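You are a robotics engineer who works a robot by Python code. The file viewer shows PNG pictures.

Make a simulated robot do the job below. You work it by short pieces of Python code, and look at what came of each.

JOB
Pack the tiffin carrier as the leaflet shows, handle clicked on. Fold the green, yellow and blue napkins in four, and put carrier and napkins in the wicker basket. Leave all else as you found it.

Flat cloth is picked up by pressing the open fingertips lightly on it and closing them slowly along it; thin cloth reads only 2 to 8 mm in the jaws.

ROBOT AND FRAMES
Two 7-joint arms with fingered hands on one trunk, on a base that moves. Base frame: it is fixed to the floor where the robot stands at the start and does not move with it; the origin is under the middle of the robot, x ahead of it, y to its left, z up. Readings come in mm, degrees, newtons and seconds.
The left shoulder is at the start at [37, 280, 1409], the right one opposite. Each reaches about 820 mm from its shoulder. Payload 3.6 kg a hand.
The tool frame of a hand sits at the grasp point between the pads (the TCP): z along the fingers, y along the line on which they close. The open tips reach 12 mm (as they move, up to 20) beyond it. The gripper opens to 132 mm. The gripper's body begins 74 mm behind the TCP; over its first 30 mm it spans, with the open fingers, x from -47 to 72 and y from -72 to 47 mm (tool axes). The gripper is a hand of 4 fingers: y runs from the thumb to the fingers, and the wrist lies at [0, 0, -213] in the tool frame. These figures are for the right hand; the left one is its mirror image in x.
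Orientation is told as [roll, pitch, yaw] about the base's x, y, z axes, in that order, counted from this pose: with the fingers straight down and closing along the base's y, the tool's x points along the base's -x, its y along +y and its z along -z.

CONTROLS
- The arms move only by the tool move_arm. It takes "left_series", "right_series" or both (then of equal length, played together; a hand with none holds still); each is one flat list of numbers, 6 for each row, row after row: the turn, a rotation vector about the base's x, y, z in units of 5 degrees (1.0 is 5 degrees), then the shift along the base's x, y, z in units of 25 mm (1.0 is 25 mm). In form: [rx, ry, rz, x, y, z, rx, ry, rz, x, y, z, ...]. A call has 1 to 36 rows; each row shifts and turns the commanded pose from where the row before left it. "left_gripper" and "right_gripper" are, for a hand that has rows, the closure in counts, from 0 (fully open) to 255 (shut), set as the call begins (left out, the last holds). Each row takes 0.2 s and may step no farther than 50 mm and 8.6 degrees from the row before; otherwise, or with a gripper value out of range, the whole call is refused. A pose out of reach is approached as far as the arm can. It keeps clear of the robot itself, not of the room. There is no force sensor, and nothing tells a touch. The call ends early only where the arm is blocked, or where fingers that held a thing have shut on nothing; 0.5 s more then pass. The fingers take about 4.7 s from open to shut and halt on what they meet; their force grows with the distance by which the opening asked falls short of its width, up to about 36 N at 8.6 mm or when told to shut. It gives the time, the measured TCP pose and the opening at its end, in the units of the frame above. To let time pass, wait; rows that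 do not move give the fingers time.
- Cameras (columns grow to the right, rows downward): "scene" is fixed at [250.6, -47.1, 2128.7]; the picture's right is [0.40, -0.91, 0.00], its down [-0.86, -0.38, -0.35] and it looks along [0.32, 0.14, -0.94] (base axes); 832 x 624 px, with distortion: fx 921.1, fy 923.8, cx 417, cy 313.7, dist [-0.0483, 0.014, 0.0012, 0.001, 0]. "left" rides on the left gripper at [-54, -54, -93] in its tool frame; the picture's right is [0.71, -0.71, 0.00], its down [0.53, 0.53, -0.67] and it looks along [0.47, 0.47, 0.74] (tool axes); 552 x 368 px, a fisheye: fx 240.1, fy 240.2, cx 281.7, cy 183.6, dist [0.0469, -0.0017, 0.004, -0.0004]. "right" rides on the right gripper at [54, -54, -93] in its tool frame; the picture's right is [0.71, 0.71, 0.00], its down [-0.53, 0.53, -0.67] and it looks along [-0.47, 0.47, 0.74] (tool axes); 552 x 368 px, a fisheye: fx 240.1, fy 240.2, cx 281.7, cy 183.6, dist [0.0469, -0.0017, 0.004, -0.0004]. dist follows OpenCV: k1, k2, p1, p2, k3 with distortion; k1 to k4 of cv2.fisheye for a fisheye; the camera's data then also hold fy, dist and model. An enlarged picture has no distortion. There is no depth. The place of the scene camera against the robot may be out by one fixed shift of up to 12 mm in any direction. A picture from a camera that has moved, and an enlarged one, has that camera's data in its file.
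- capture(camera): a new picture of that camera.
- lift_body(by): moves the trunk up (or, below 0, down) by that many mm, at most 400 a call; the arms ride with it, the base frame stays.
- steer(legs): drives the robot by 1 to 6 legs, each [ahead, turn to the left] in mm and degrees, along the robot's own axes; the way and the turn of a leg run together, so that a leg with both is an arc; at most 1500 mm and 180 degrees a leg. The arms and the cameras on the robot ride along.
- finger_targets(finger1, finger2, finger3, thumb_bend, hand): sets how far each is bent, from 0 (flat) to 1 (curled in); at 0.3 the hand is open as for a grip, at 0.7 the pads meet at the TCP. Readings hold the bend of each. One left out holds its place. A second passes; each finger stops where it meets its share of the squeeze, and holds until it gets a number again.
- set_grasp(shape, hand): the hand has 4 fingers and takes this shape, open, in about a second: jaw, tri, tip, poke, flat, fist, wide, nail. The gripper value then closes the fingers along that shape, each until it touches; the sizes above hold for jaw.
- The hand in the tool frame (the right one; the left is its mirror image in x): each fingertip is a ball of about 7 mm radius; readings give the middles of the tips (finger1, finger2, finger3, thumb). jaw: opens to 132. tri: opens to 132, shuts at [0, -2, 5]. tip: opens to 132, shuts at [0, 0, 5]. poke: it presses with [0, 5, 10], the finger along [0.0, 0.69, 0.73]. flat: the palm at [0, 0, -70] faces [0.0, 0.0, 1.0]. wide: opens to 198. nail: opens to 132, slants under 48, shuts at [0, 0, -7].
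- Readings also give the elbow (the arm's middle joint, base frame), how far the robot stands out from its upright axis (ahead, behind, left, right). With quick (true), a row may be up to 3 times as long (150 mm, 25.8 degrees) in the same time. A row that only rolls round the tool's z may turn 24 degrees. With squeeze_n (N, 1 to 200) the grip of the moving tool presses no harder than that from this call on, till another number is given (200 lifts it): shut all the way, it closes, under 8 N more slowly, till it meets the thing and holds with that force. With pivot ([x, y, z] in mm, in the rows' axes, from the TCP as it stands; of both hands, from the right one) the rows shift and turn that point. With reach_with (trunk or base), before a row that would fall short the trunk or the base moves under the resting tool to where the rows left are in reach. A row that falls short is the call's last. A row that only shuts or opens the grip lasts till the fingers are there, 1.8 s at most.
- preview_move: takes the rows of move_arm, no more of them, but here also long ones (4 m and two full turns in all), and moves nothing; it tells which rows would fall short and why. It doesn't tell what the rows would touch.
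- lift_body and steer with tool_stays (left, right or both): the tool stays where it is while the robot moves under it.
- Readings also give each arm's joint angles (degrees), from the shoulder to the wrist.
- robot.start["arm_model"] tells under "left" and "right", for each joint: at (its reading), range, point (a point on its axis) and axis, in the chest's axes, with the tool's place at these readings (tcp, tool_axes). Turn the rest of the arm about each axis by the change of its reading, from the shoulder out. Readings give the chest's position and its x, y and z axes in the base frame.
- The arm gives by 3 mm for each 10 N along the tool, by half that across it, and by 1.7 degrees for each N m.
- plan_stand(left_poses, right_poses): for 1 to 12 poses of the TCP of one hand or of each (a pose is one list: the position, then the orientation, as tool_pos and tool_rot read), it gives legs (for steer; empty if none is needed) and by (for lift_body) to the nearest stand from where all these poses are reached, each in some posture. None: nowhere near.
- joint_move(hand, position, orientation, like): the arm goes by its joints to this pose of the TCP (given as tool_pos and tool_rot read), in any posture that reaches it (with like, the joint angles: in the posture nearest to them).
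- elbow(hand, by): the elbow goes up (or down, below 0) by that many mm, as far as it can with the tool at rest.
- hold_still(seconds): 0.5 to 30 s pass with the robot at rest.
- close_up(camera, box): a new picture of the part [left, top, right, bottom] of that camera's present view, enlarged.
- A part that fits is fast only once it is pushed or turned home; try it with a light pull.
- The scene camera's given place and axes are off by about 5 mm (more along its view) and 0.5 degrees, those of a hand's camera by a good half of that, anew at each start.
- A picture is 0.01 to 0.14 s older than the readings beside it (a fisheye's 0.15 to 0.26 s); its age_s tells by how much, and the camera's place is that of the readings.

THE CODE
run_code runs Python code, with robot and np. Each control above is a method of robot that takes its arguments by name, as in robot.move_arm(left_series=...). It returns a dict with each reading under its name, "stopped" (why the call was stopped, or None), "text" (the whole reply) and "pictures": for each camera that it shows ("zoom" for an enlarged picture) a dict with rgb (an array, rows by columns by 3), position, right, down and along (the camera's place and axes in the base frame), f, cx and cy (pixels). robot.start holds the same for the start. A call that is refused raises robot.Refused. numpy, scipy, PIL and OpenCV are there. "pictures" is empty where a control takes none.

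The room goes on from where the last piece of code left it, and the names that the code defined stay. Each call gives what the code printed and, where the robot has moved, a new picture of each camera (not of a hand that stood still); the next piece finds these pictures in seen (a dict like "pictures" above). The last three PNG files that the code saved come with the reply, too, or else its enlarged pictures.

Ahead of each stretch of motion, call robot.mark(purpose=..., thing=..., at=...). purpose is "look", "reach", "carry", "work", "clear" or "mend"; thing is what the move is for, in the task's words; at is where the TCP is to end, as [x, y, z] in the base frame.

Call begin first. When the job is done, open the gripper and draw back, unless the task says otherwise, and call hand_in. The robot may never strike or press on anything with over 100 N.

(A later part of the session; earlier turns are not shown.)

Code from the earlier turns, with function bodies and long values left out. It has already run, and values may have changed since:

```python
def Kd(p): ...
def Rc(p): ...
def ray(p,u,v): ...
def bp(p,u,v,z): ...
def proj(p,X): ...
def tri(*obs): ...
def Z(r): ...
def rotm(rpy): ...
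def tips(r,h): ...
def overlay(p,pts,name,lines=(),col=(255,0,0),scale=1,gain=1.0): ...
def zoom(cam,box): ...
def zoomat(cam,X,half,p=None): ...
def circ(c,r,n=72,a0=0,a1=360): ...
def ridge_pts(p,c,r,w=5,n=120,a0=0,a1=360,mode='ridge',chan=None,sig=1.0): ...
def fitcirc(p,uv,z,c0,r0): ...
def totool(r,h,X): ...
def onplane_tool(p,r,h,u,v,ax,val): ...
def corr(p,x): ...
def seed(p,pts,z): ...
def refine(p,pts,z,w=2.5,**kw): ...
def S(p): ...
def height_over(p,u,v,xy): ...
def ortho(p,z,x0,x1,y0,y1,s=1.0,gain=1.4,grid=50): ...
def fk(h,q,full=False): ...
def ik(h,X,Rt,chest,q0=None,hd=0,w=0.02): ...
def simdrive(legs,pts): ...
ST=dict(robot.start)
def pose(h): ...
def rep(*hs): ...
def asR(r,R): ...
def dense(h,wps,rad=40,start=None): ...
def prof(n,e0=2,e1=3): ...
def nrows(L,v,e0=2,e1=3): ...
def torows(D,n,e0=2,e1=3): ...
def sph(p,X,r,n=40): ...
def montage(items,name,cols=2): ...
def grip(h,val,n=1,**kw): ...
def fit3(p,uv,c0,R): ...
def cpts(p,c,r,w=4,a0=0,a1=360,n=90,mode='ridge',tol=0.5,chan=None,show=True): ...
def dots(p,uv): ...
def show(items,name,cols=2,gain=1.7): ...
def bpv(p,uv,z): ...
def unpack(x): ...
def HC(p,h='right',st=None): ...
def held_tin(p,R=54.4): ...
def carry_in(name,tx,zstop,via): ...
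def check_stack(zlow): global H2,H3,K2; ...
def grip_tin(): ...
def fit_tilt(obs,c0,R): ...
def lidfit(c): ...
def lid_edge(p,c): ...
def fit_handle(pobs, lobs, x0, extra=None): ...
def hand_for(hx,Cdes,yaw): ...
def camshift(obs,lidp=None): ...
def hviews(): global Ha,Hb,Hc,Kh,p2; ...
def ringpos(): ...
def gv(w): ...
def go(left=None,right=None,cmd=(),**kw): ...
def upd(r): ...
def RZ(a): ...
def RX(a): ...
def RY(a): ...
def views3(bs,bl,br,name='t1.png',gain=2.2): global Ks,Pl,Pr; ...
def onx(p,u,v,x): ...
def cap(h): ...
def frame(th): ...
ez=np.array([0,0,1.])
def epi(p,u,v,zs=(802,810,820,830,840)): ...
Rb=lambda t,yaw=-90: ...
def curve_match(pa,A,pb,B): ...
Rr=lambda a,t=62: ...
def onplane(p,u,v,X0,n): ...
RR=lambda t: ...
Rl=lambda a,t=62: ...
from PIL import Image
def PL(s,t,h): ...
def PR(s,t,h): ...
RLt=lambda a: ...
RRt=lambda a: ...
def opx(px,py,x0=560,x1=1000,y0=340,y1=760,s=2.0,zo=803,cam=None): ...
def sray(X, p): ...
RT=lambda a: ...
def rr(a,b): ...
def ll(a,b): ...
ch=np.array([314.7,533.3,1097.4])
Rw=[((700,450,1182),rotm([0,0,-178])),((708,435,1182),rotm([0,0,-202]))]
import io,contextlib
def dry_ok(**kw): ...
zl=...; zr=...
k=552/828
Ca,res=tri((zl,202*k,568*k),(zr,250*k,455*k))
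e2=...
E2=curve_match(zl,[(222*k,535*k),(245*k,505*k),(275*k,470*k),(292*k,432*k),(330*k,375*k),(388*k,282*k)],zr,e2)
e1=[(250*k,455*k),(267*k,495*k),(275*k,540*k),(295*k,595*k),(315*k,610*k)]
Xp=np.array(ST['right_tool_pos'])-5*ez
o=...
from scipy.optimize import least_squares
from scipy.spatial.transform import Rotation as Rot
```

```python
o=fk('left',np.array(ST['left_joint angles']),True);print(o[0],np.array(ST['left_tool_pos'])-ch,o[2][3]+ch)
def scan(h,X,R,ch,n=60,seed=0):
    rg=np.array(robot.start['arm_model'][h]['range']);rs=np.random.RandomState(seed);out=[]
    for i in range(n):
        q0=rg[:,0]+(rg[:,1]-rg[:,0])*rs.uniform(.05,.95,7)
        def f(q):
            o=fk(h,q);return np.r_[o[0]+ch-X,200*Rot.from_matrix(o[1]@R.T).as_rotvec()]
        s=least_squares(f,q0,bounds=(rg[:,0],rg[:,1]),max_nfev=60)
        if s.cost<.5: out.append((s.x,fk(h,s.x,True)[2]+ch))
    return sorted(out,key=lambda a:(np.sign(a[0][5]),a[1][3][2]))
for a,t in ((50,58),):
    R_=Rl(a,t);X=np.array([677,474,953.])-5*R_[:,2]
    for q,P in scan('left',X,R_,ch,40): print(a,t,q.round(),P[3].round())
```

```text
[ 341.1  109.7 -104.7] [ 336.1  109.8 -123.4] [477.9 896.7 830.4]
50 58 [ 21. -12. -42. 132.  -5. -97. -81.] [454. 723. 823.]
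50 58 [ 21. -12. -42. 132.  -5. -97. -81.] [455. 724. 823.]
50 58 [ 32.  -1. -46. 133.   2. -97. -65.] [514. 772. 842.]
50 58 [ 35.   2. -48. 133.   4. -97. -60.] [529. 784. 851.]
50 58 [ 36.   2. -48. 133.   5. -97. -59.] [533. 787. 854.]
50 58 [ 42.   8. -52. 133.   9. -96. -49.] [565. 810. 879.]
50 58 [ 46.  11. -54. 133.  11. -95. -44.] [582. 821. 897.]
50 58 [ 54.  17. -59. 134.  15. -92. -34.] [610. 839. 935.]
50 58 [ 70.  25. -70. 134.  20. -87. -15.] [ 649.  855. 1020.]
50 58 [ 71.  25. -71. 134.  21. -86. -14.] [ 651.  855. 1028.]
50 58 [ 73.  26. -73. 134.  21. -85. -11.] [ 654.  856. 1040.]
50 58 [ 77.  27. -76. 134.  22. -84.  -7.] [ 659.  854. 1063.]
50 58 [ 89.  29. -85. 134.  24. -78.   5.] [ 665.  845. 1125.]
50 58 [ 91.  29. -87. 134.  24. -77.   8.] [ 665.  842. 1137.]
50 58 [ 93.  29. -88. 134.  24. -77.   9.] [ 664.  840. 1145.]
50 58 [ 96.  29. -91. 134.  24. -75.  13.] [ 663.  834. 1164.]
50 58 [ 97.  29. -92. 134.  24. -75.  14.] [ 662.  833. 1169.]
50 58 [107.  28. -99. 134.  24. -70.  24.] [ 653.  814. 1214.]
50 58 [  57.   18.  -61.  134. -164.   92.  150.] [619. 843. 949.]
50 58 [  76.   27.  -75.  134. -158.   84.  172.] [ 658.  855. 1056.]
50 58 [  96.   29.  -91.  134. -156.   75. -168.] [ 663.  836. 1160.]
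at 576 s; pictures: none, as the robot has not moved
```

```python
R_=Rl(46,58);tz=R_[:,2]
Xg=np.array([677,474,953.])-5*tz
Xpre=Xg-70*tz+np.array([-8,0,0])
q0=np.array(ST['left_joint angles'])
o=ik('left',Xpre,R_,ch,q0=[91,29,-87,134,24,-77,8]);q1=o[0];print(Xpre,q1.round(),o[1],o[2][3].round(),o[2][5].round())
for s in np.linspace(0,1,11):
    X_,Rt,P=fk('left',q0+(q1-q0)*s,True);print(round(s,1),(X_+ch).round(),Rt[:,2].round(2),'elb',(P[3]+ch).round(),'wr',(P[5]+ch).round())
print(ST['chest axes'])
```

```text
[623.2 518.2 992.7] [  19.  -21.  -39.  142.   -7. -113.  -92.] 17.97598996244188 [440. 680. 835.] [ 506.  627. 1112.]
0.0 [656. 643. 993.] [ 0.3 -0.8 -0.5] elb [478. 897. 830.] wr [ 583.  818. 1089.]
0.1 [ 621.  589. 1072.] [ 0.2 -1.  -0.1] elb [477. 875. 824.] wr [ 583.  798. 1083.]
0.2 [ 589.  579. 1158.] [ 0.  -0.9  0.4] elb [475. 853. 820.] wr [ 581.  777. 1078.]
0.3 [ 578.  608. 1229.] [ 0.  -0.7  0.7] elb [473. 831. 816.] wr [ 577.  756. 1076.]
0.4 [ 598.  653. 1270.] [ 0.1 -0.4  0.9] elb [470. 809. 815.] wr [ 571.  735. 1076.]
0.5 [ 644.  689. 1273.] [ 0.4 -0.1  0.9] elb [466. 786. 815.] wr [ 564.  714. 1077.]
0.6 [ 697.  695. 1240.] [0.7 0.  0.8] elb [462. 764. 816.] wr [ 555.  694. 1081.]
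0.7 [ 736.  666. 1181.] [ 0.9 -0.   0.5] elb [457. 743. 819.] wr [ 545.  675. 1086.]
0.8 [ 740.  611. 1111.] [ 1.  -0.2  0.1] elb [452. 721. 823.] wr [ 533.  658. 1093.]
0.9 [ 704.  550. 1045.] [ 0.9 -0.4 -0.3] elb [446. 701. 828.] wr [ 520.  642. 1102.]
1.0 [634. 506. 992.] [ 0.6 -0.6 -0.6] elb [440. 680. 835.] wr [ 506.  627. 1112.]
[[0.9988, 0.0003, -0.0499], [-0.0003, 1.0, -0.0001], [0.0499, 0.0001, 0.9988]]
at 576 s; pictures: none, as the robot has not moved
```

```python
robot.mark(purpose='mend',thing='yellow napkin',at=[690,420,1182])
r=robot.elbow(hand='left',by=300);upd(r);rep('left')
n=8
Rw=[((708+(690-708)*(i+1)/n,435+(420-435)*(i+1)/n,1182),rotm([0,0,-202+292*(i+1)/n])) for i in range(n)]
Lw=[((651+(668-651)*(i+1)/n,643+(600-643)*(i+1)/n,974+(1000-974)*(i+1)/n),Rl(22+(10-22)*(i+1)/n,62+3*(i+1)/n)) for i in range(n)]
print(dry_ok(right=Rw,left=Lw,v=34,rad=2))
```

```text
!! left hand out of reach, approached as far as the arm can: row 1
left [651.0, 642.5, 973.8] [0.3, 62.1, 111.6] w 31.2 tip q [21.8, 33.3, -7.5, 144.0, -109.1, 78.9, 85.6] elb [467.9, 974.1, 860.0]
t 576.9 base [304.6, 533.3, -0.1] chest [314.6, 533.3, 1097.0]
every row is in reach
left fingertips at the last pose, as now bent (base frame): [[654.0, 656.0, 913.0], [645.0, 598.0, 994.0], [673.0, 573.0, 1079.0], [688.0, 607.0, 993.0]]
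right fingertips at the last pose, as now bent (base frame): [[624.0, 379.0, 1181.0], [690.0, 430.0, 1172.0], [757.0, 466.0, 1178.0], [694.0, 424.0, 1178.0]] 46

True
at 577 s; pictures: scene
```

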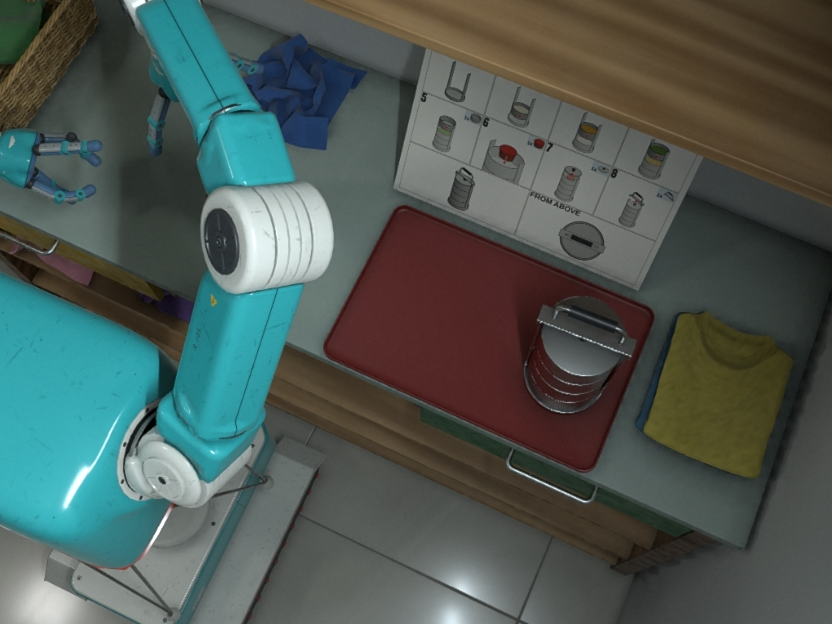

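```python
Lw=[((651+(672-651)*(i+1)/n,643+(605-643)*(i+1)/n,974+(1025-974)*min(1,(i+1)/4)),Rl(22+(8-22)*(i+1)/n,62+3*(i+1)/n)) for i in range(n)]
if dry_ok(right=Rw,left=Lw,v=34,rad=2):
    r=go(right=Rw,left=Lw,v=34,rad=2,squeeze_n=25)
    rep('left','right');print(r['stopped'])
    Pr=cap('right');Pl=cap('left')
    Image.fromarray(np.clip(Pl['rgb'].astype(float)*2.2,0,255).astype('uint8')).resize((1104,736),Image.LANCZOS).save('l.png')
    zr=zoom('right',[195,0,375,180]);Image.fromarray(np.clip(zr['rgb'].astype(float)*2.6,0,255).astype('uint8')).resize((828,828),Image.LANCZOS).save('r.png')
```

```text
every row is in reach
left fingertips at the last pose, as now bent (base frame): [[656.0, 665.0, 943.0], [646.0, 606.0, 1023.0], [674.0, 580.0, 1107.0], [689.0, 615.0, 1023.0]]
right fingertips at the last pose, as now bent (base frame): [[624.0, 379.0, 1181.0], [690.0, 430.0, 1172.0], [757.0, 466.0, 1178.0], [694.0, 424.0, 1178.0]] 46

left [671.5, 605.7, 1024.5] [0.8, 65.1, 98.8] w 31.2 tip q [35.8, 29.4, -8.5, 131.6, -96.4, 81.0, 78.6] elb [537.9, 941.9, 889.1]
right [690.4, 421.6, 1181.7] [0.1, 0.2, 90.1] w 0.0 tip q [123.0, 50.4, -73.1, 91.3, 125.8, -104.1, -106.7] elb [588.0, 165.0, 1310.0]
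t 589.0 base [304.6, 533.3, -0.1] chest [314.3, 533.1, 1097.8]
None
at 589 s; pictures: scene, right, left, l.png, r.png
```

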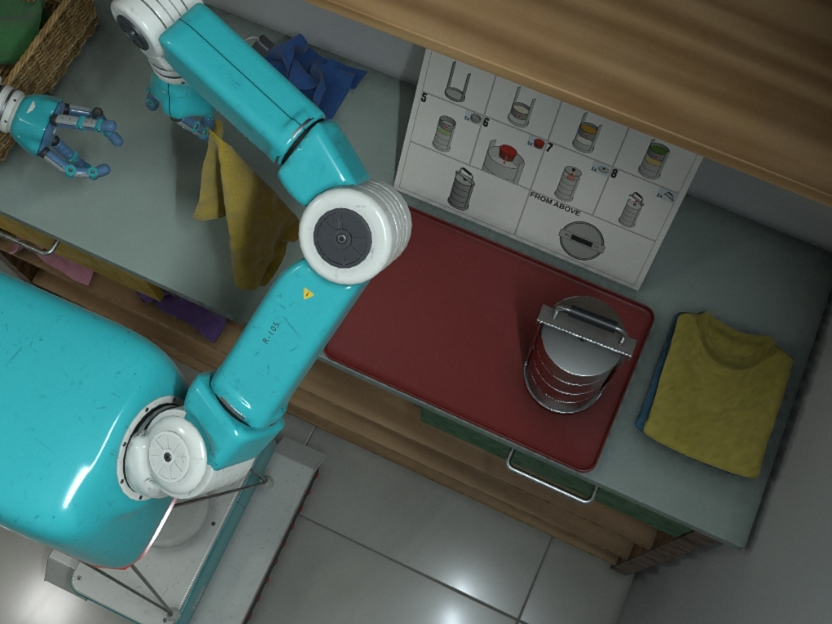

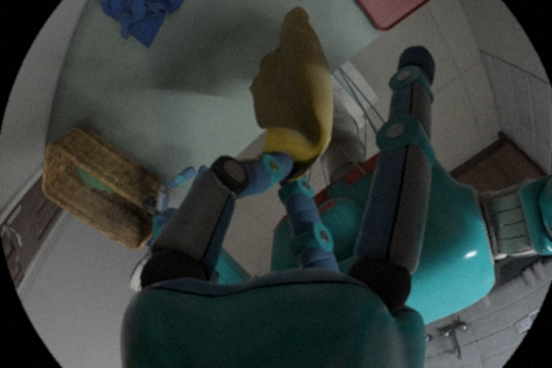

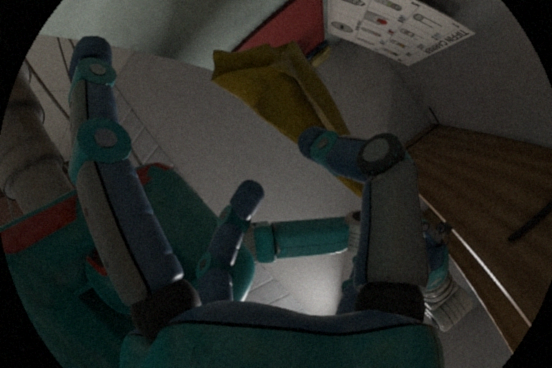

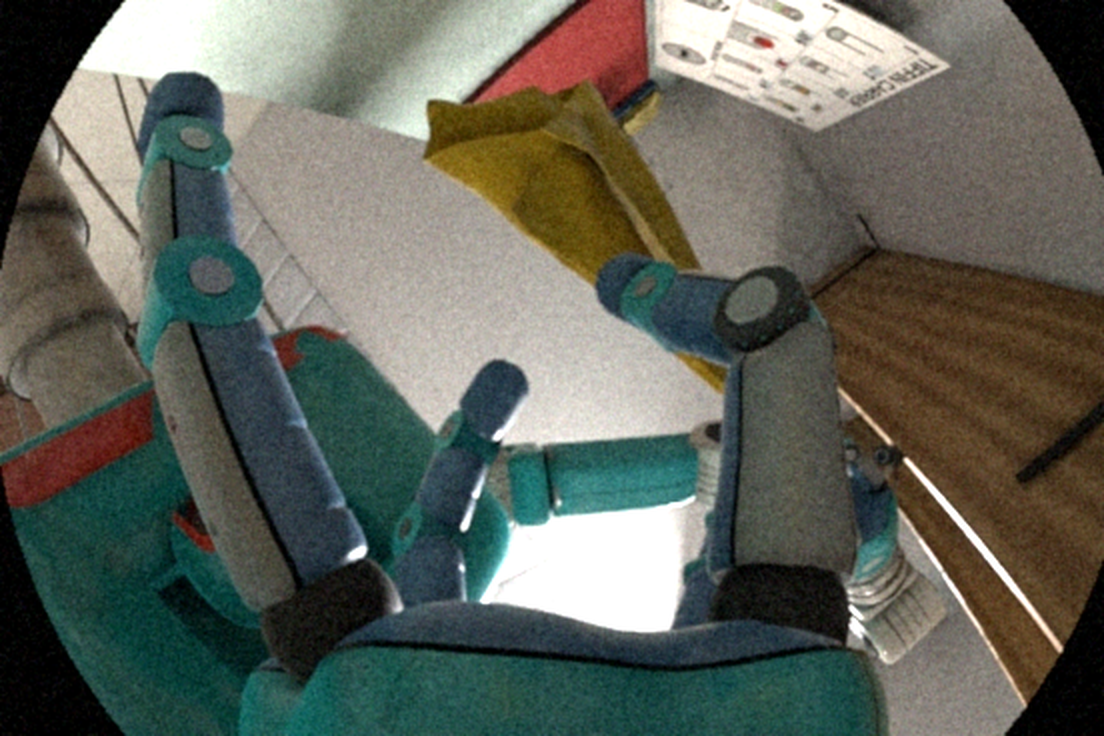

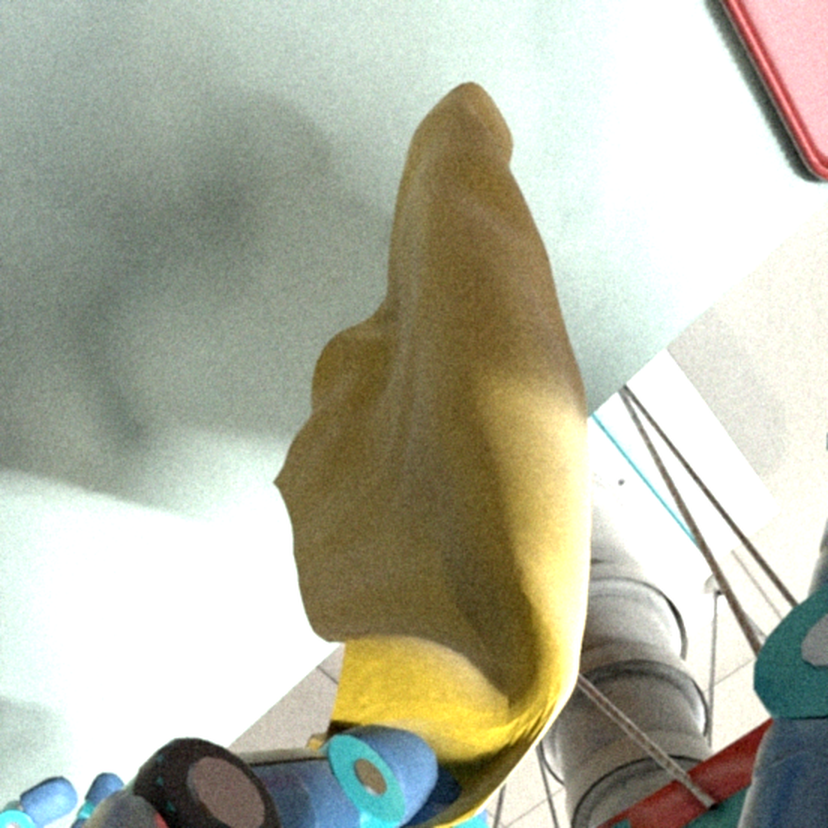

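```python
r=robot.elbow(hand='left',by=260);upd(r);rep('left')
z2=zoom('scene',[170,110,300,240]);Image.fromarray(np.clip(z2['rgb'].astype(float)*2.0,0,255).astype('uint8')).save('s.png')
zl=zoom('left',[190,15,350,175]);Image.fromarray(np.clip(zl['rgb'].astype(float)*3,0,255).astype('uint8')).resize((828,828),Image.LANCZOS).save('l.png')
```

```text
left [671.8, 606.0, 1024.4] [0.8, 64.9, 98.8] w 31.2 tip q [76.7, 76.5, -70.1, 133.6, -64.4, 20.2, 65.4] elb [536.0, 1064.0, 1148.1]
t 591.5 base [304.6, 533.3, -0.1] chest [314.8, 533.2, 1098.3]
at 592 s; pictures: scene, s.png, l.png
```

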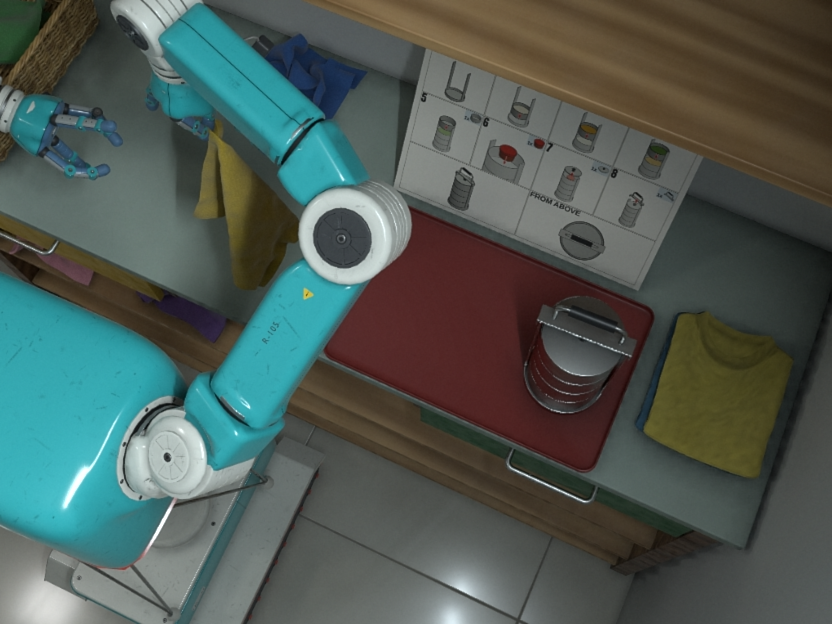

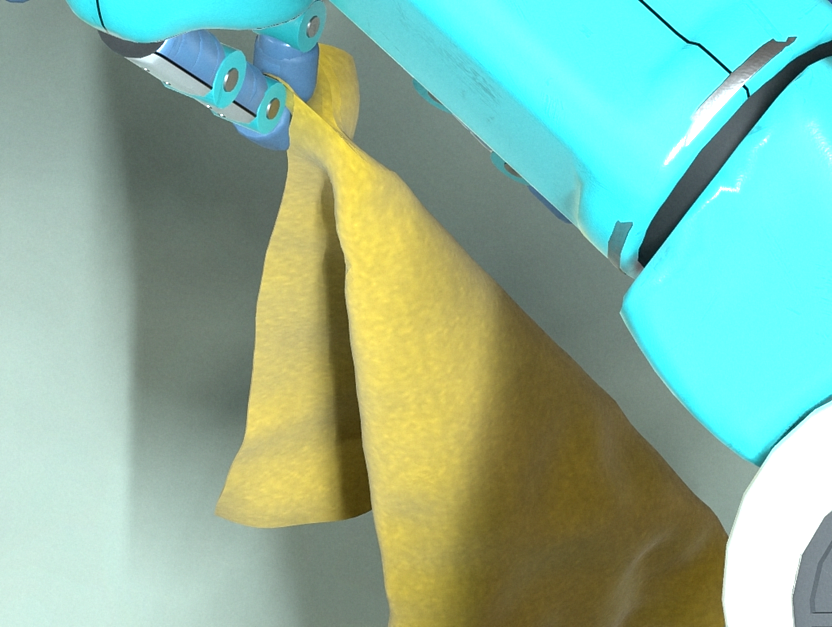

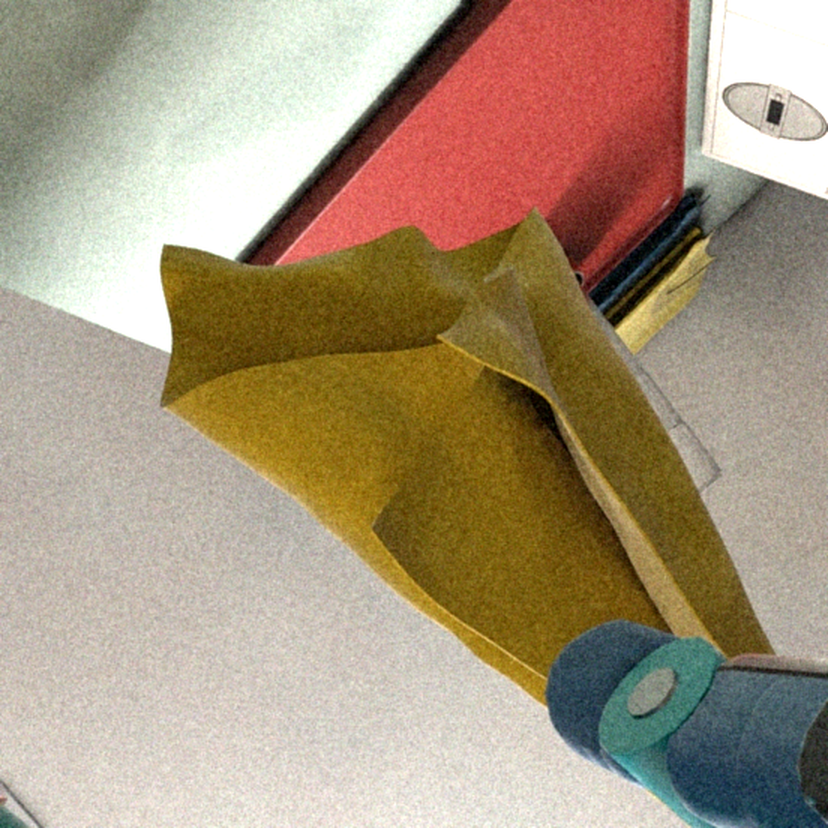

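```python
k=552/828
Cb,res=tri((z2,215,514),(zl,372*k,528*k));print(Cb,res,np.linalg.norm(Cb-np.array(ST['right_tool_pos'])))
e1=[(372*k,528*k),(395*k,560*k),(430*k,597*k),(480*k,635*k),(545*k,680*k)]
e2=[(372*k,528*k),(395*k,490*k),(415*k,450*k),(445*k,410*k),(485*k,368*k)]
E1=curve_match(z2,[(228,475),(245,440),(252,370),(256,315)],zl,e1)
E2=curve_match(z2,[(245,523),(280,526),(320,521),(365,511)],zl,e2)
for q in E1+E2: print(q)
print('Ca',tri((zl,438*k,337*k),(zr,275*k,482*k)))
```

```text
[651.6 473.9 964.1] [2.1, 2.1] 227.21572886070604
(array([653.3, 465.5, 989.4]), [0.0, 0.0])
(array([ 657.5,  457. , 1010.3]), [0.1, 0.1])
(array([ 667.1,  461. , 1021.5]), [6.3, 6.3])
(array([ 675. ,  467.6, 1023.5]), [13.1, 13.1])
(array([651.3, 465.3, 962.8]), [0.4, 0.4])
(array([655.2, 456.9, 959.8]), [0.1, 0.1])
(array([662.9, 448.8, 955.3]), [0.1, 0.1])
(array([673. , 440.3, 950.3]), [0.1, 0.1])
Ca (array([693.8, 481.1, 946.6]), [0.0, 0.0])
at 592 s; pictures: none, as the robot has not moved
```

```python
e1d=np.array([.06,-.32,.95]);e2d=np.array([.2,-.95,-.24])
ct=Cb+13*e1d+13*e2d
c=[(Rl(11,72)@RZ(ro),ro) for ro in (18,-18)]
def upper(R): 
    a=R@np.array([92,0,-8.]);b=R@np.array([-92,0,-8.]);return a if a[2]>b[2] else b
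Rg,ro=min(c,key=lambda a:upper(a[0])[0]);tz=Rg[:,2];print(ro,ct+upper(Rg))
Tg=ct-5*tz
robot.mark(purpose='mend',thing='yellow napkin',at=Tg.round().tolist())
L=[(Tg-85*tz+np.array([6,0,4]),Rg),(Tg-40*tz,Rg)]
if dry_ok(left=L,v=18,rad=25):
    r=go(left=L,v=18,rad=25);rep('left');print(r['stopped'],tips(ST,'left'))
    z2=zoom('scene',[150,150,250,240]);Image.fromarray(np.clip(z2['rgb'].astype(float)*2.0,0,255).astype('uint8')).save('s.png')
    zl0=zl
    zl=zoom('left',[190,50,370,230]);Image.fromarray(np.clip(zl['rgb'].astype(float)*3,0,255).astype('uint8')).resize((828,828),Image.LANCZOS).save('l.png')
    print(proj(zl,Cb)/k,proj(z2,Cb))
```

```text
18 [ 630.8  432.9 1059. ]
every row is in reach
left fingertips at the last pose, as now bent (base frame): [[669.0, 542.0, 904.0], [627.0, 493.0, 979.0], [624.0, 472.0, 1070.0], [669.0, 496.0, 993.0]] 11

left [646.9, 498.9, 987.4] [-43.8, 64.6, 54.4] w 31.2 tip q [63.8, 50.2, -64.6, 135.0, -136.8, 28.2, 107.0] elb [601.9, 986.2, 1034.0]
t 594.2 base [304.6, 533.3, -0.1] chest [314.5, 533.0, 1098.0]
None [[ 669.9  541.8  904. ]
 [ 626.7  492.4  980.2]
 [ 623.6  471.7 1069.5]
 [ 669.2  496.3  991.8]]
[[332.2 409.4]] [[375.2 456.2]]
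at 594 s; pictures: scene, left, s.png, l.png
```

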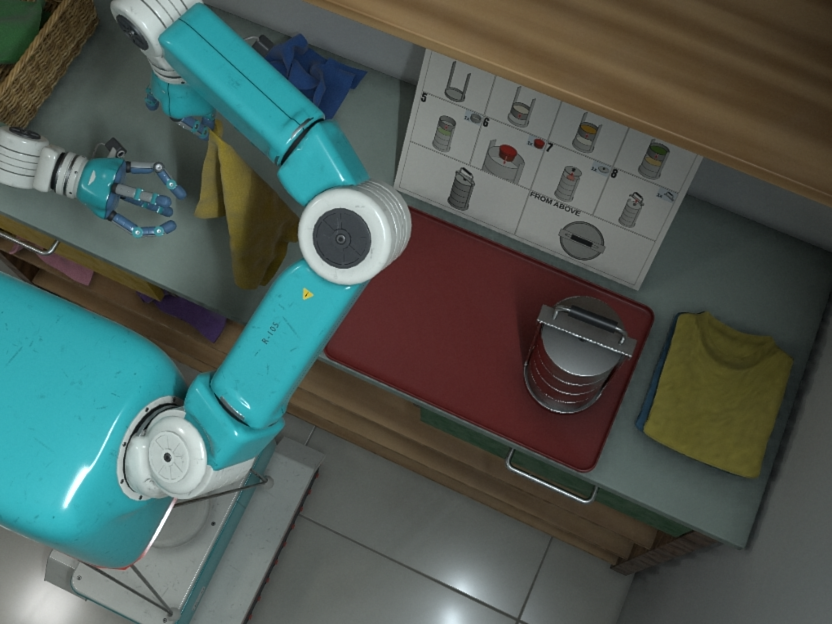

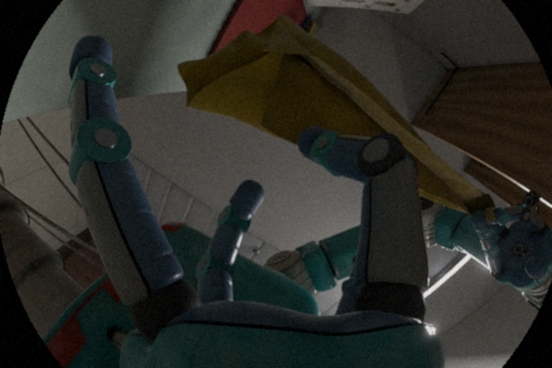

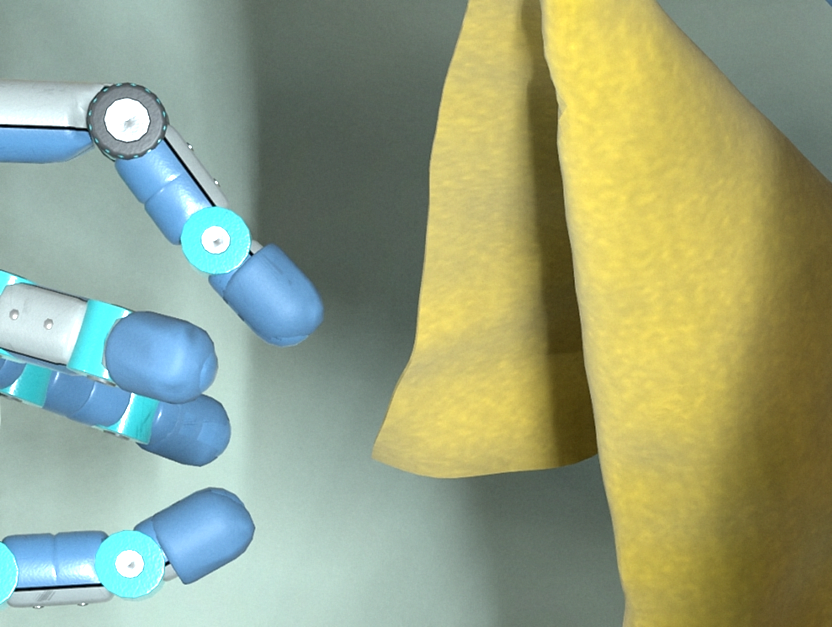

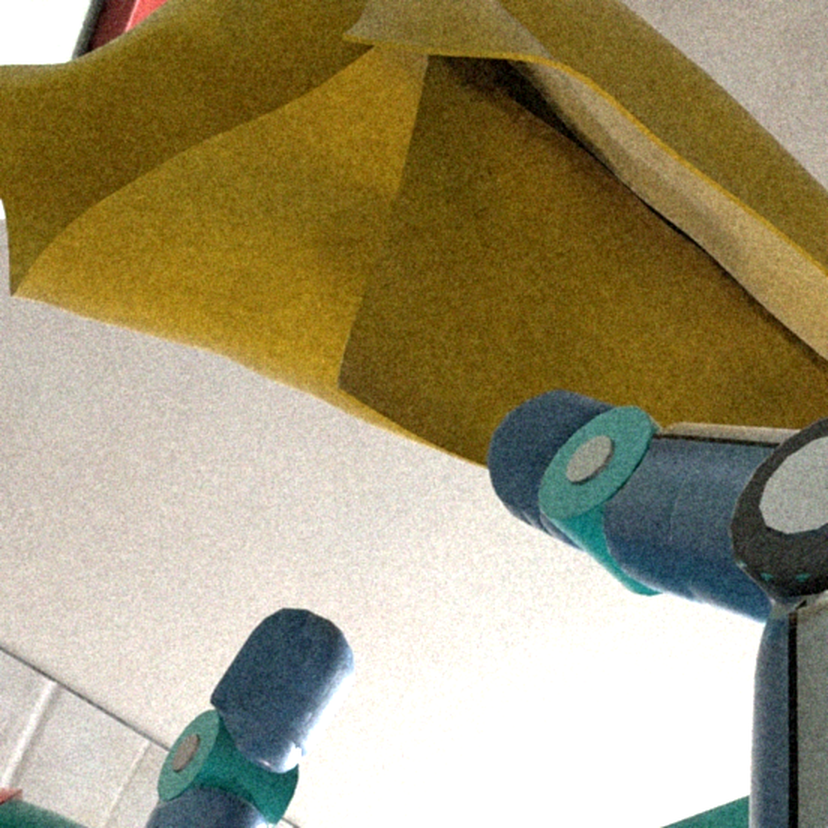

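```python
T=tips(ST,'left')
print(proj(z2,T[3]),proj(z2,T[1]),proj(z2,T[2]))
obs={3:(288,308),1:(217,526)}
off=np.mean([np.ravel(proj(z2,T[i]))-np.array(p) for i,p in obs.items()],0);print(off)
Cb1,res=tri((z2,372+off[0],457+off[1]),(zl,338*k,386*k));print(Cb1,res)
print(tri((zl0,372*k,528*k),(zl,338*k,386*k)))
e1=[(338*k,386*k),(380*k,412*k),(430*k,440*k),(485*k,464*k)]
e2=[(338*k,386*k),(362*k,300*k),(390*k,215*k),(412*k,135*k),(428*k,58*k)]
E1=curve_match(z2,[(a+off[0],b+off[1]) for a,b in [(392,400),(414,350)]],zl,e1)
E2=curve_match(z2,[(a+off[0],b+off[1]) for a,b in [(410,473),(450,478),(520,470)]],zl,e2)
print(totool(ST,'left',Cb1).round(1))
for q in E1+E2: print(totool(ST,'left',q[0]).round(1),q[1])
```

```text
[[287.8 281.4]] [[215.4 489.2]] [[183.9 331.6]]
[ -0.9 -31.7]
[656.9 478.2 964.1] [0.6, 0.6]
(array([648.5, 451. , 959.9]), [0.1, 0.1])
[-16.3  -0.7  28.4]
[ 7.1 -9.  28.8] [3.0, 3.0]
[  6.5 -15.   28. ] [8.2, 8.2]
[-15.8  -0.5  36.7] [0.1, 0.1]
[-16.1  -2.2  44.5] [0.1, 0.1]
[-18.1  -8.4  57.1] [0.0, 0.0]
at 594 s; pictures: none, as the robot has not moved
```

```python
X,Rn=pose('left')
Tg=X+Rn@np.array([-3.5,-4.5,38])
r=go(left=[(Tg,None)],v=10);rep('left')
zl=zoom('left',[200,70,360,230]);Image.fromarray(np.clip(zl['rgb'].astype(float)*2.6,0,255).astype('uint8')).save('l0.png')
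z2=zoom('scene',[150,150,250,240]);Image.fromarray(np.clip(z2['rgb'].astype(float)*2.0,0,255).astype('uint8')).save('s.png')
```

```text
left [659.2, 465.8, 973.6] [-43.7, 64.7, 54.6] w 31.2 tip q [64.5, 42.9, -66.3, 128.9, -139.5, 29.2, 107.1] elb [616.8, 953.0, 1018.2]
t 595.9 base [304.6, 533.3, -0.1] chest [314.6, 533.0, 1097.6]
at 596 s; pictures: scene, left, l0.png, s.png
```

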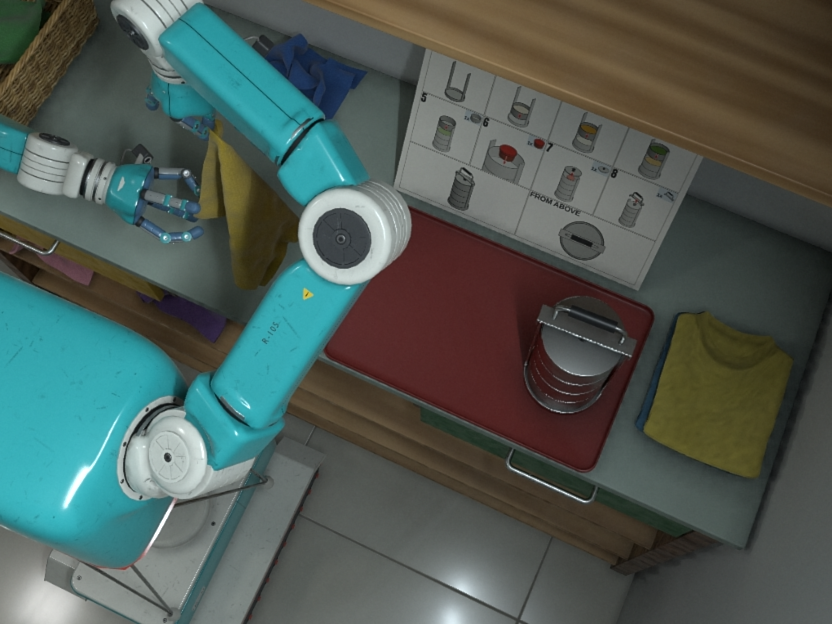

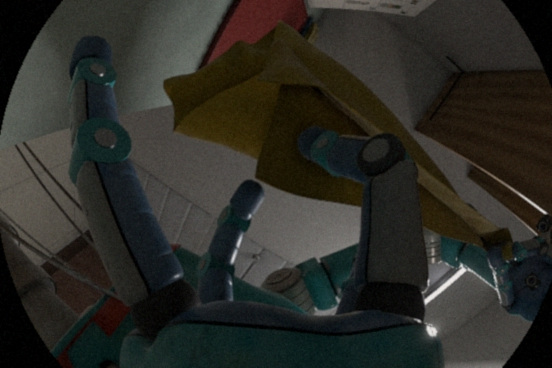

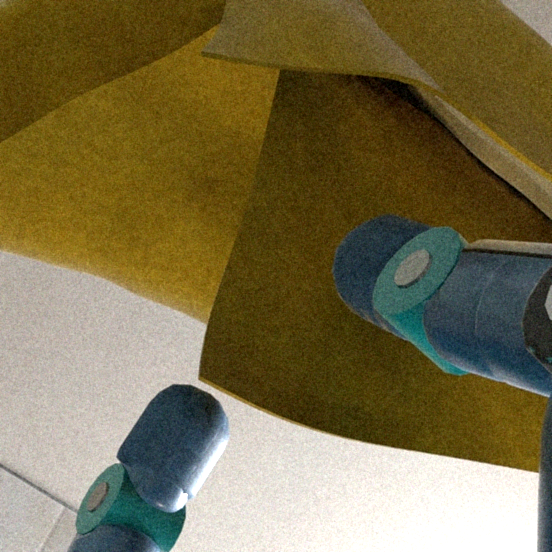

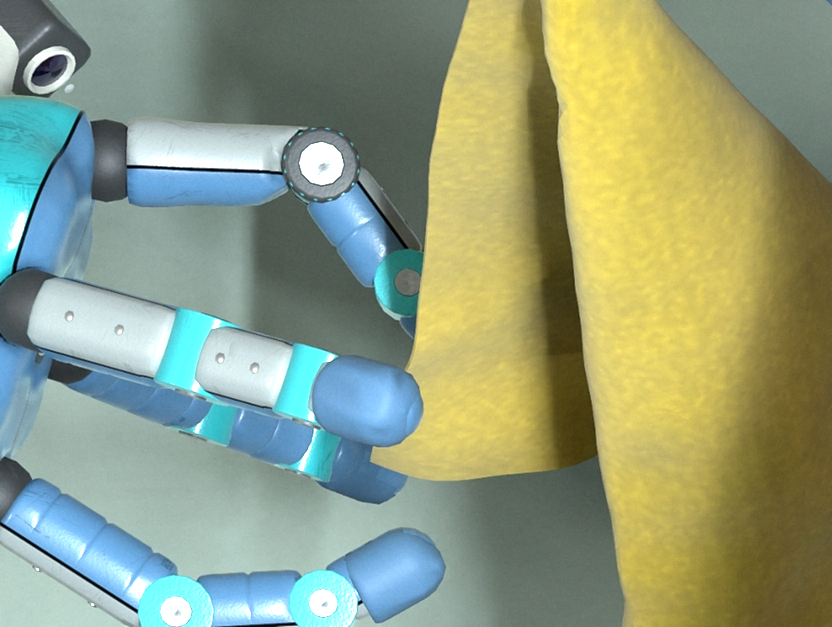

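```python
T=tips(ST,'left');off=np.ravel(proj(z2,T[1]))-np.array([408,566]);print(off)
Cb1,res=tri((z2,371+off[0],458+off[1]),(zl,199,378));print(totool(ST,'left',Cb1).round(1),res)
q=totool(ST,'left',Cb1)
if q[2]<0 and q[0]<-6:
    r=grip('left',255,n=1,squeeze_n=25);rep('left');print(tips(ST,'left'))
    zl=zoom('left',[200,70,360,230]);Image.fromarray(np.clip(zl['rgb'].astype(float)*2.6,0,255).astype('uint8')).save('l0.png')
    z2=zoom('scene',[150,150,250,240]);Image.fromarray(np.clip(z2['rgb'].astype(float)*2.0,0,255).astype('uint8')).save('s.png')
```

```text
[ -1.5 -37. ]
[-12.1   3.6 -10. ] [1.1, 1.1]
left [658.9, 465.3, 973.7] [-43.8, 64.7, 54.5] w 0.0 tip q [64.5, 42.8, -66.3, 128.9, -139.6, 29.3, 107.1] elb [617.1, 951.9, 1017.0]
t 598.4 base [304.6, 533.3, -0.1] chest [314.6, 533.1, 1097.6]
[[ 680.3  499.8  894.3]
 [ 657.5  456.8  969.8]
 [ 636.7  438.  1055.1]
 [ 663.6  460.2  972.8]]
at 599 s; pictures: scene, left, l0.png, s.png
```

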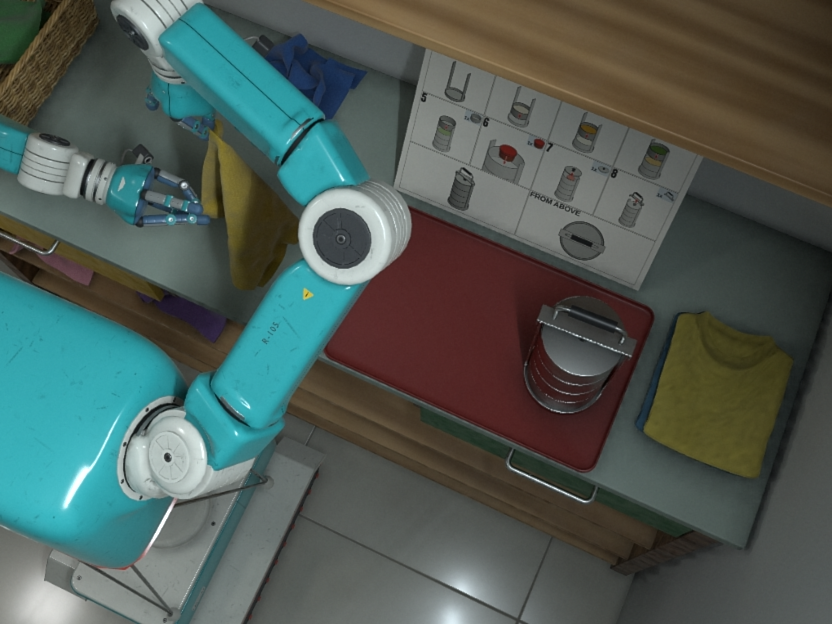

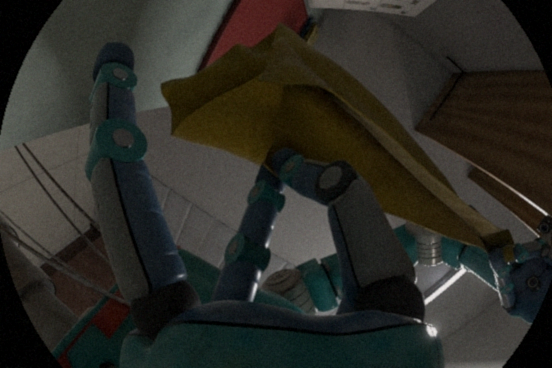

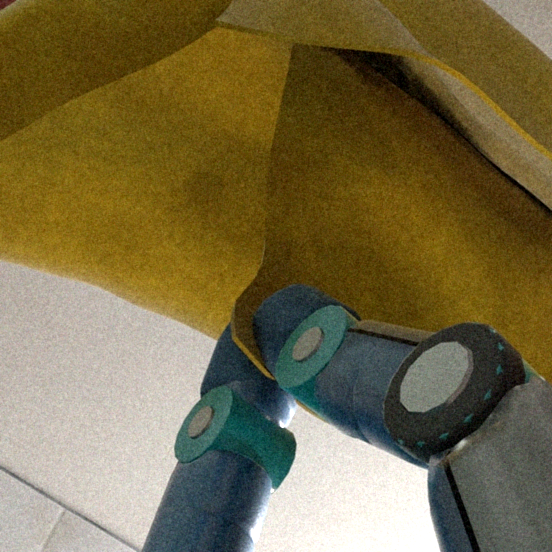

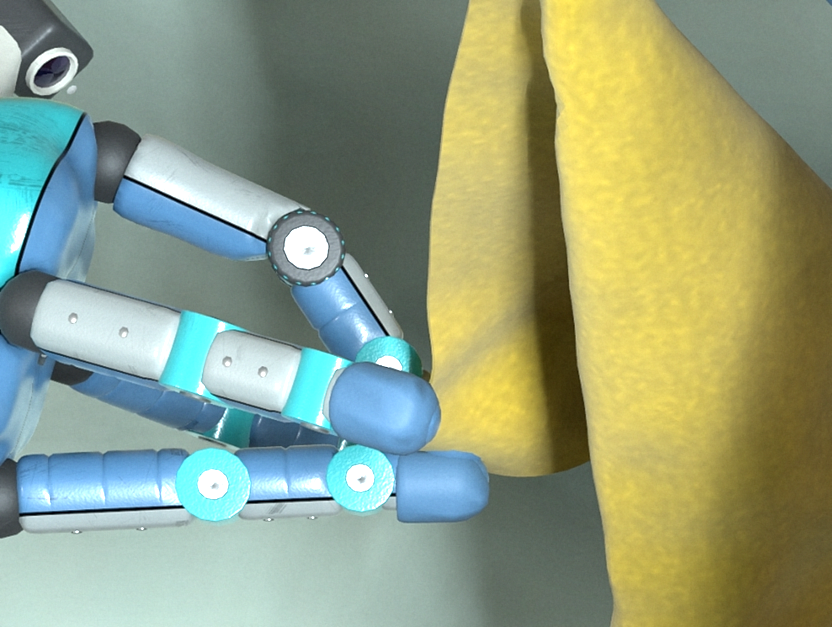

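```python
L=[((656,540,1010),Rl(7,46)),((651,605,1060),Rl(3,22)),((645,650,1105),Rl(0,0))]
Rw=[((676,418,1165),rotm([0,0,90])),((660,415,1135),rotm([0,0,90])),((645,413,1105),rotm([0,0,90]))]
robot.mark(purpose='mend',thing='yellow napkin',at=[645,650,1105])
if dry_ok(left=L,right=Rw,v=18,rad=40):
    r=go(left=L,right=Rw,v=18,rad=40,squeeze_n=25);rep('left','right');print(r['stopped'])
    z2=zoom('scene',[0,70,300,300]);Image.fromarray(np.clip(z2['rgb'].astype(float)*1.7,0,255).astype('uint8')).save('s.png')
```

```text
every row is in reach
left fingertips at the last pose, as now bent (base frame): [[646.0, 734.0, 1106.0], [642.0, 650.0, 1097.0], [645.0, 565.0, 1107.0], [649.0, 650.0, 1100.0]]
right fingertips at the last pose, as now bent (base frame): [[645.0, 329.0, 1104.0], [638.0, 412.0, 1095.0], [645.0, 488.0, 1101.0], [644.0, 412.0, 1101.0]] 24

left [645.1, 647.2, 1106.6] [0.1, 0.4, 89.9] w 0.0 tip q [114.7, 54.2, -69.4, 111.6, -57.3, 95.5, 85.4] elb [598.1, 931.1, 1276.0]
right [644.9, 415.4, 1105.8] [-0.1, -0.3, 89.7] w 0.0 tip q [118.0, 55.9, -73.8, 112.3, 124.2, -92.8, -96.0] elb [587.9, 132.1, 1288.9]
t 604.0 base [304.6, 533.3, -0.1] chest [314.6, 533.0, 1097.2]
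None
at 604 s; pictures: scene, right, left, s.png
```

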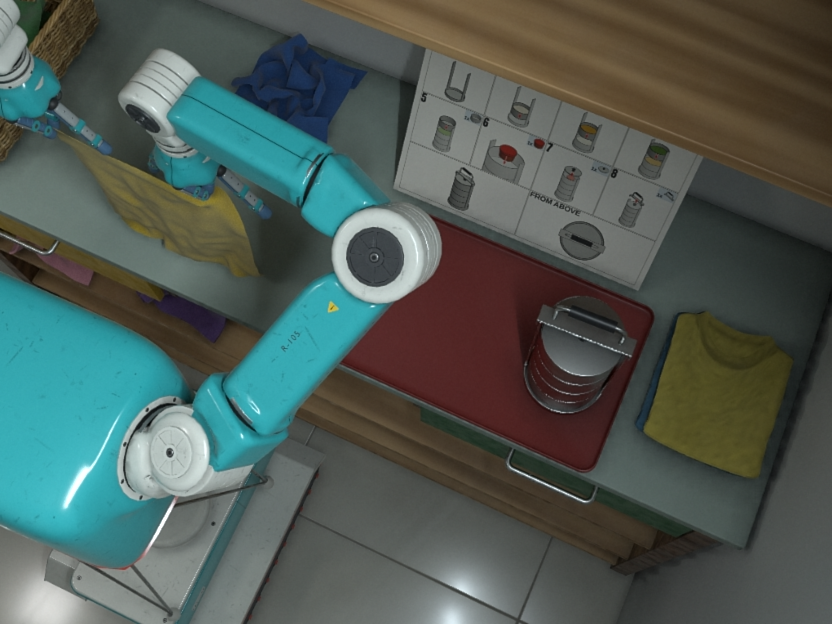

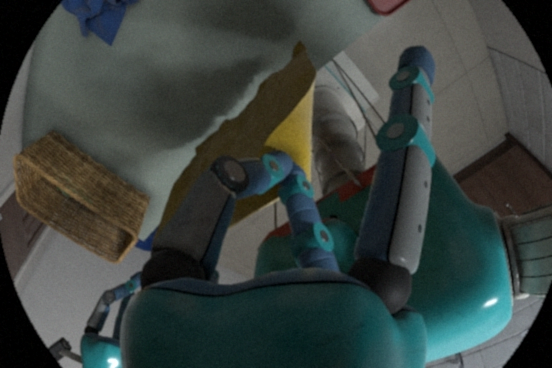

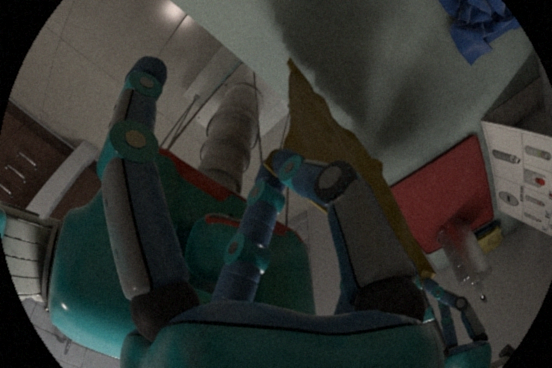

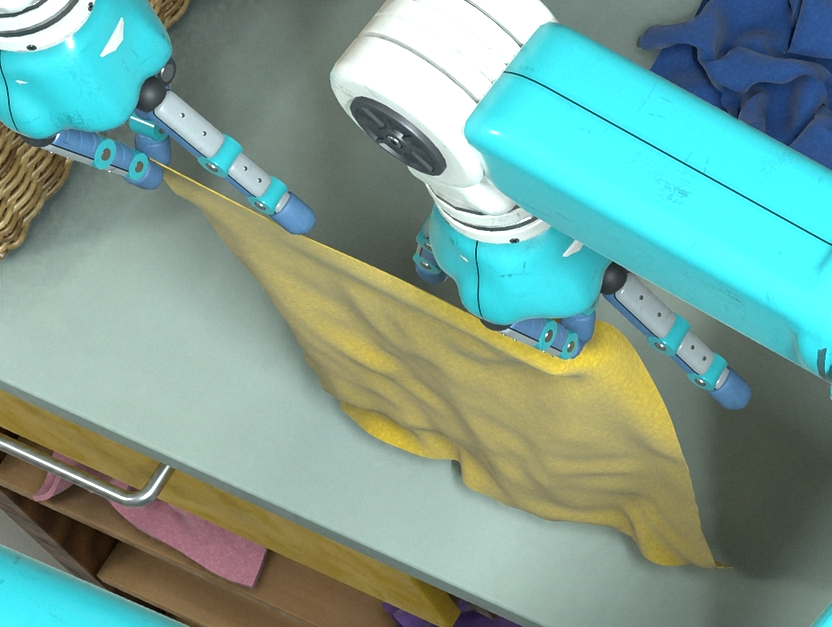

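```python
robot.mark(purpose='work',thing='yellow napkin',at=[902,675,884])
L=[((648,652,1078),None),((722,663,1010),None),((868,675,888),None),((904,675,884),Rl(0,0))]
Rw=[((648,425,1078),None),((722,436,1010),None),((868,448,888),None),((900,448,884),rotm([0,0,90]))]
if dry_ok(left=L,right=Rw,v=20,rad=40):
    r=go(left=L,right=Rw,v=20,rad=40,squeeze_n=25);rep('left','right');print(r['stopped'])
    z=zoom('scene',[70,50,340,290])
    ortho(z,803,560,1000,360,780,2.0).save('o.png')
    Pl=cap('left');Pr=cap('right')
    Image.fromarray(np.clip(Pr['rgb'].astype(float)*2.2,0,255).astype('uint8')).resize((1104,736),Image.LANCZOS).save('r.png')
```

```text
every row is in reach
left fingertips at the last pose, as now bent (base frame): [[904.0, 753.0, 879.0], [901.0, 678.0, 874.0], [904.0, 593.0, 882.0], [908.0, 678.0, 877.0]]
right fingertips at the last pose, as now bent (base frame): [[900.0, 362.0, 883.0], [893.0, 445.0, 874.0], [899.0, 521.0, 879.0], [899.0, 445.0, 880.0]] 21

left [903.2, 674.8, 882.9] [0.3, -0.1, 89.9] w 0.0 tip q [92.2, 28.9, -83.7, 51.8, -81.1, 83.6, 40.3] elb [665.9, 838.0, 1127.1]
right [899.2, 448.6, 883.5] [0.1, -0.2, 90.1] w 0.0 tip q [94.8, 20.6, -85.4, 45.3, 101.0, -83.1, -137.6] elb [667.0, 275.0, 1126.9]
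t 609.1 base [304.6, 533.3, -0.1] chest [315.0, 533.0, 1097.7]
None
at 610 s; pictures: scene, right, left, o.png, r.png
```

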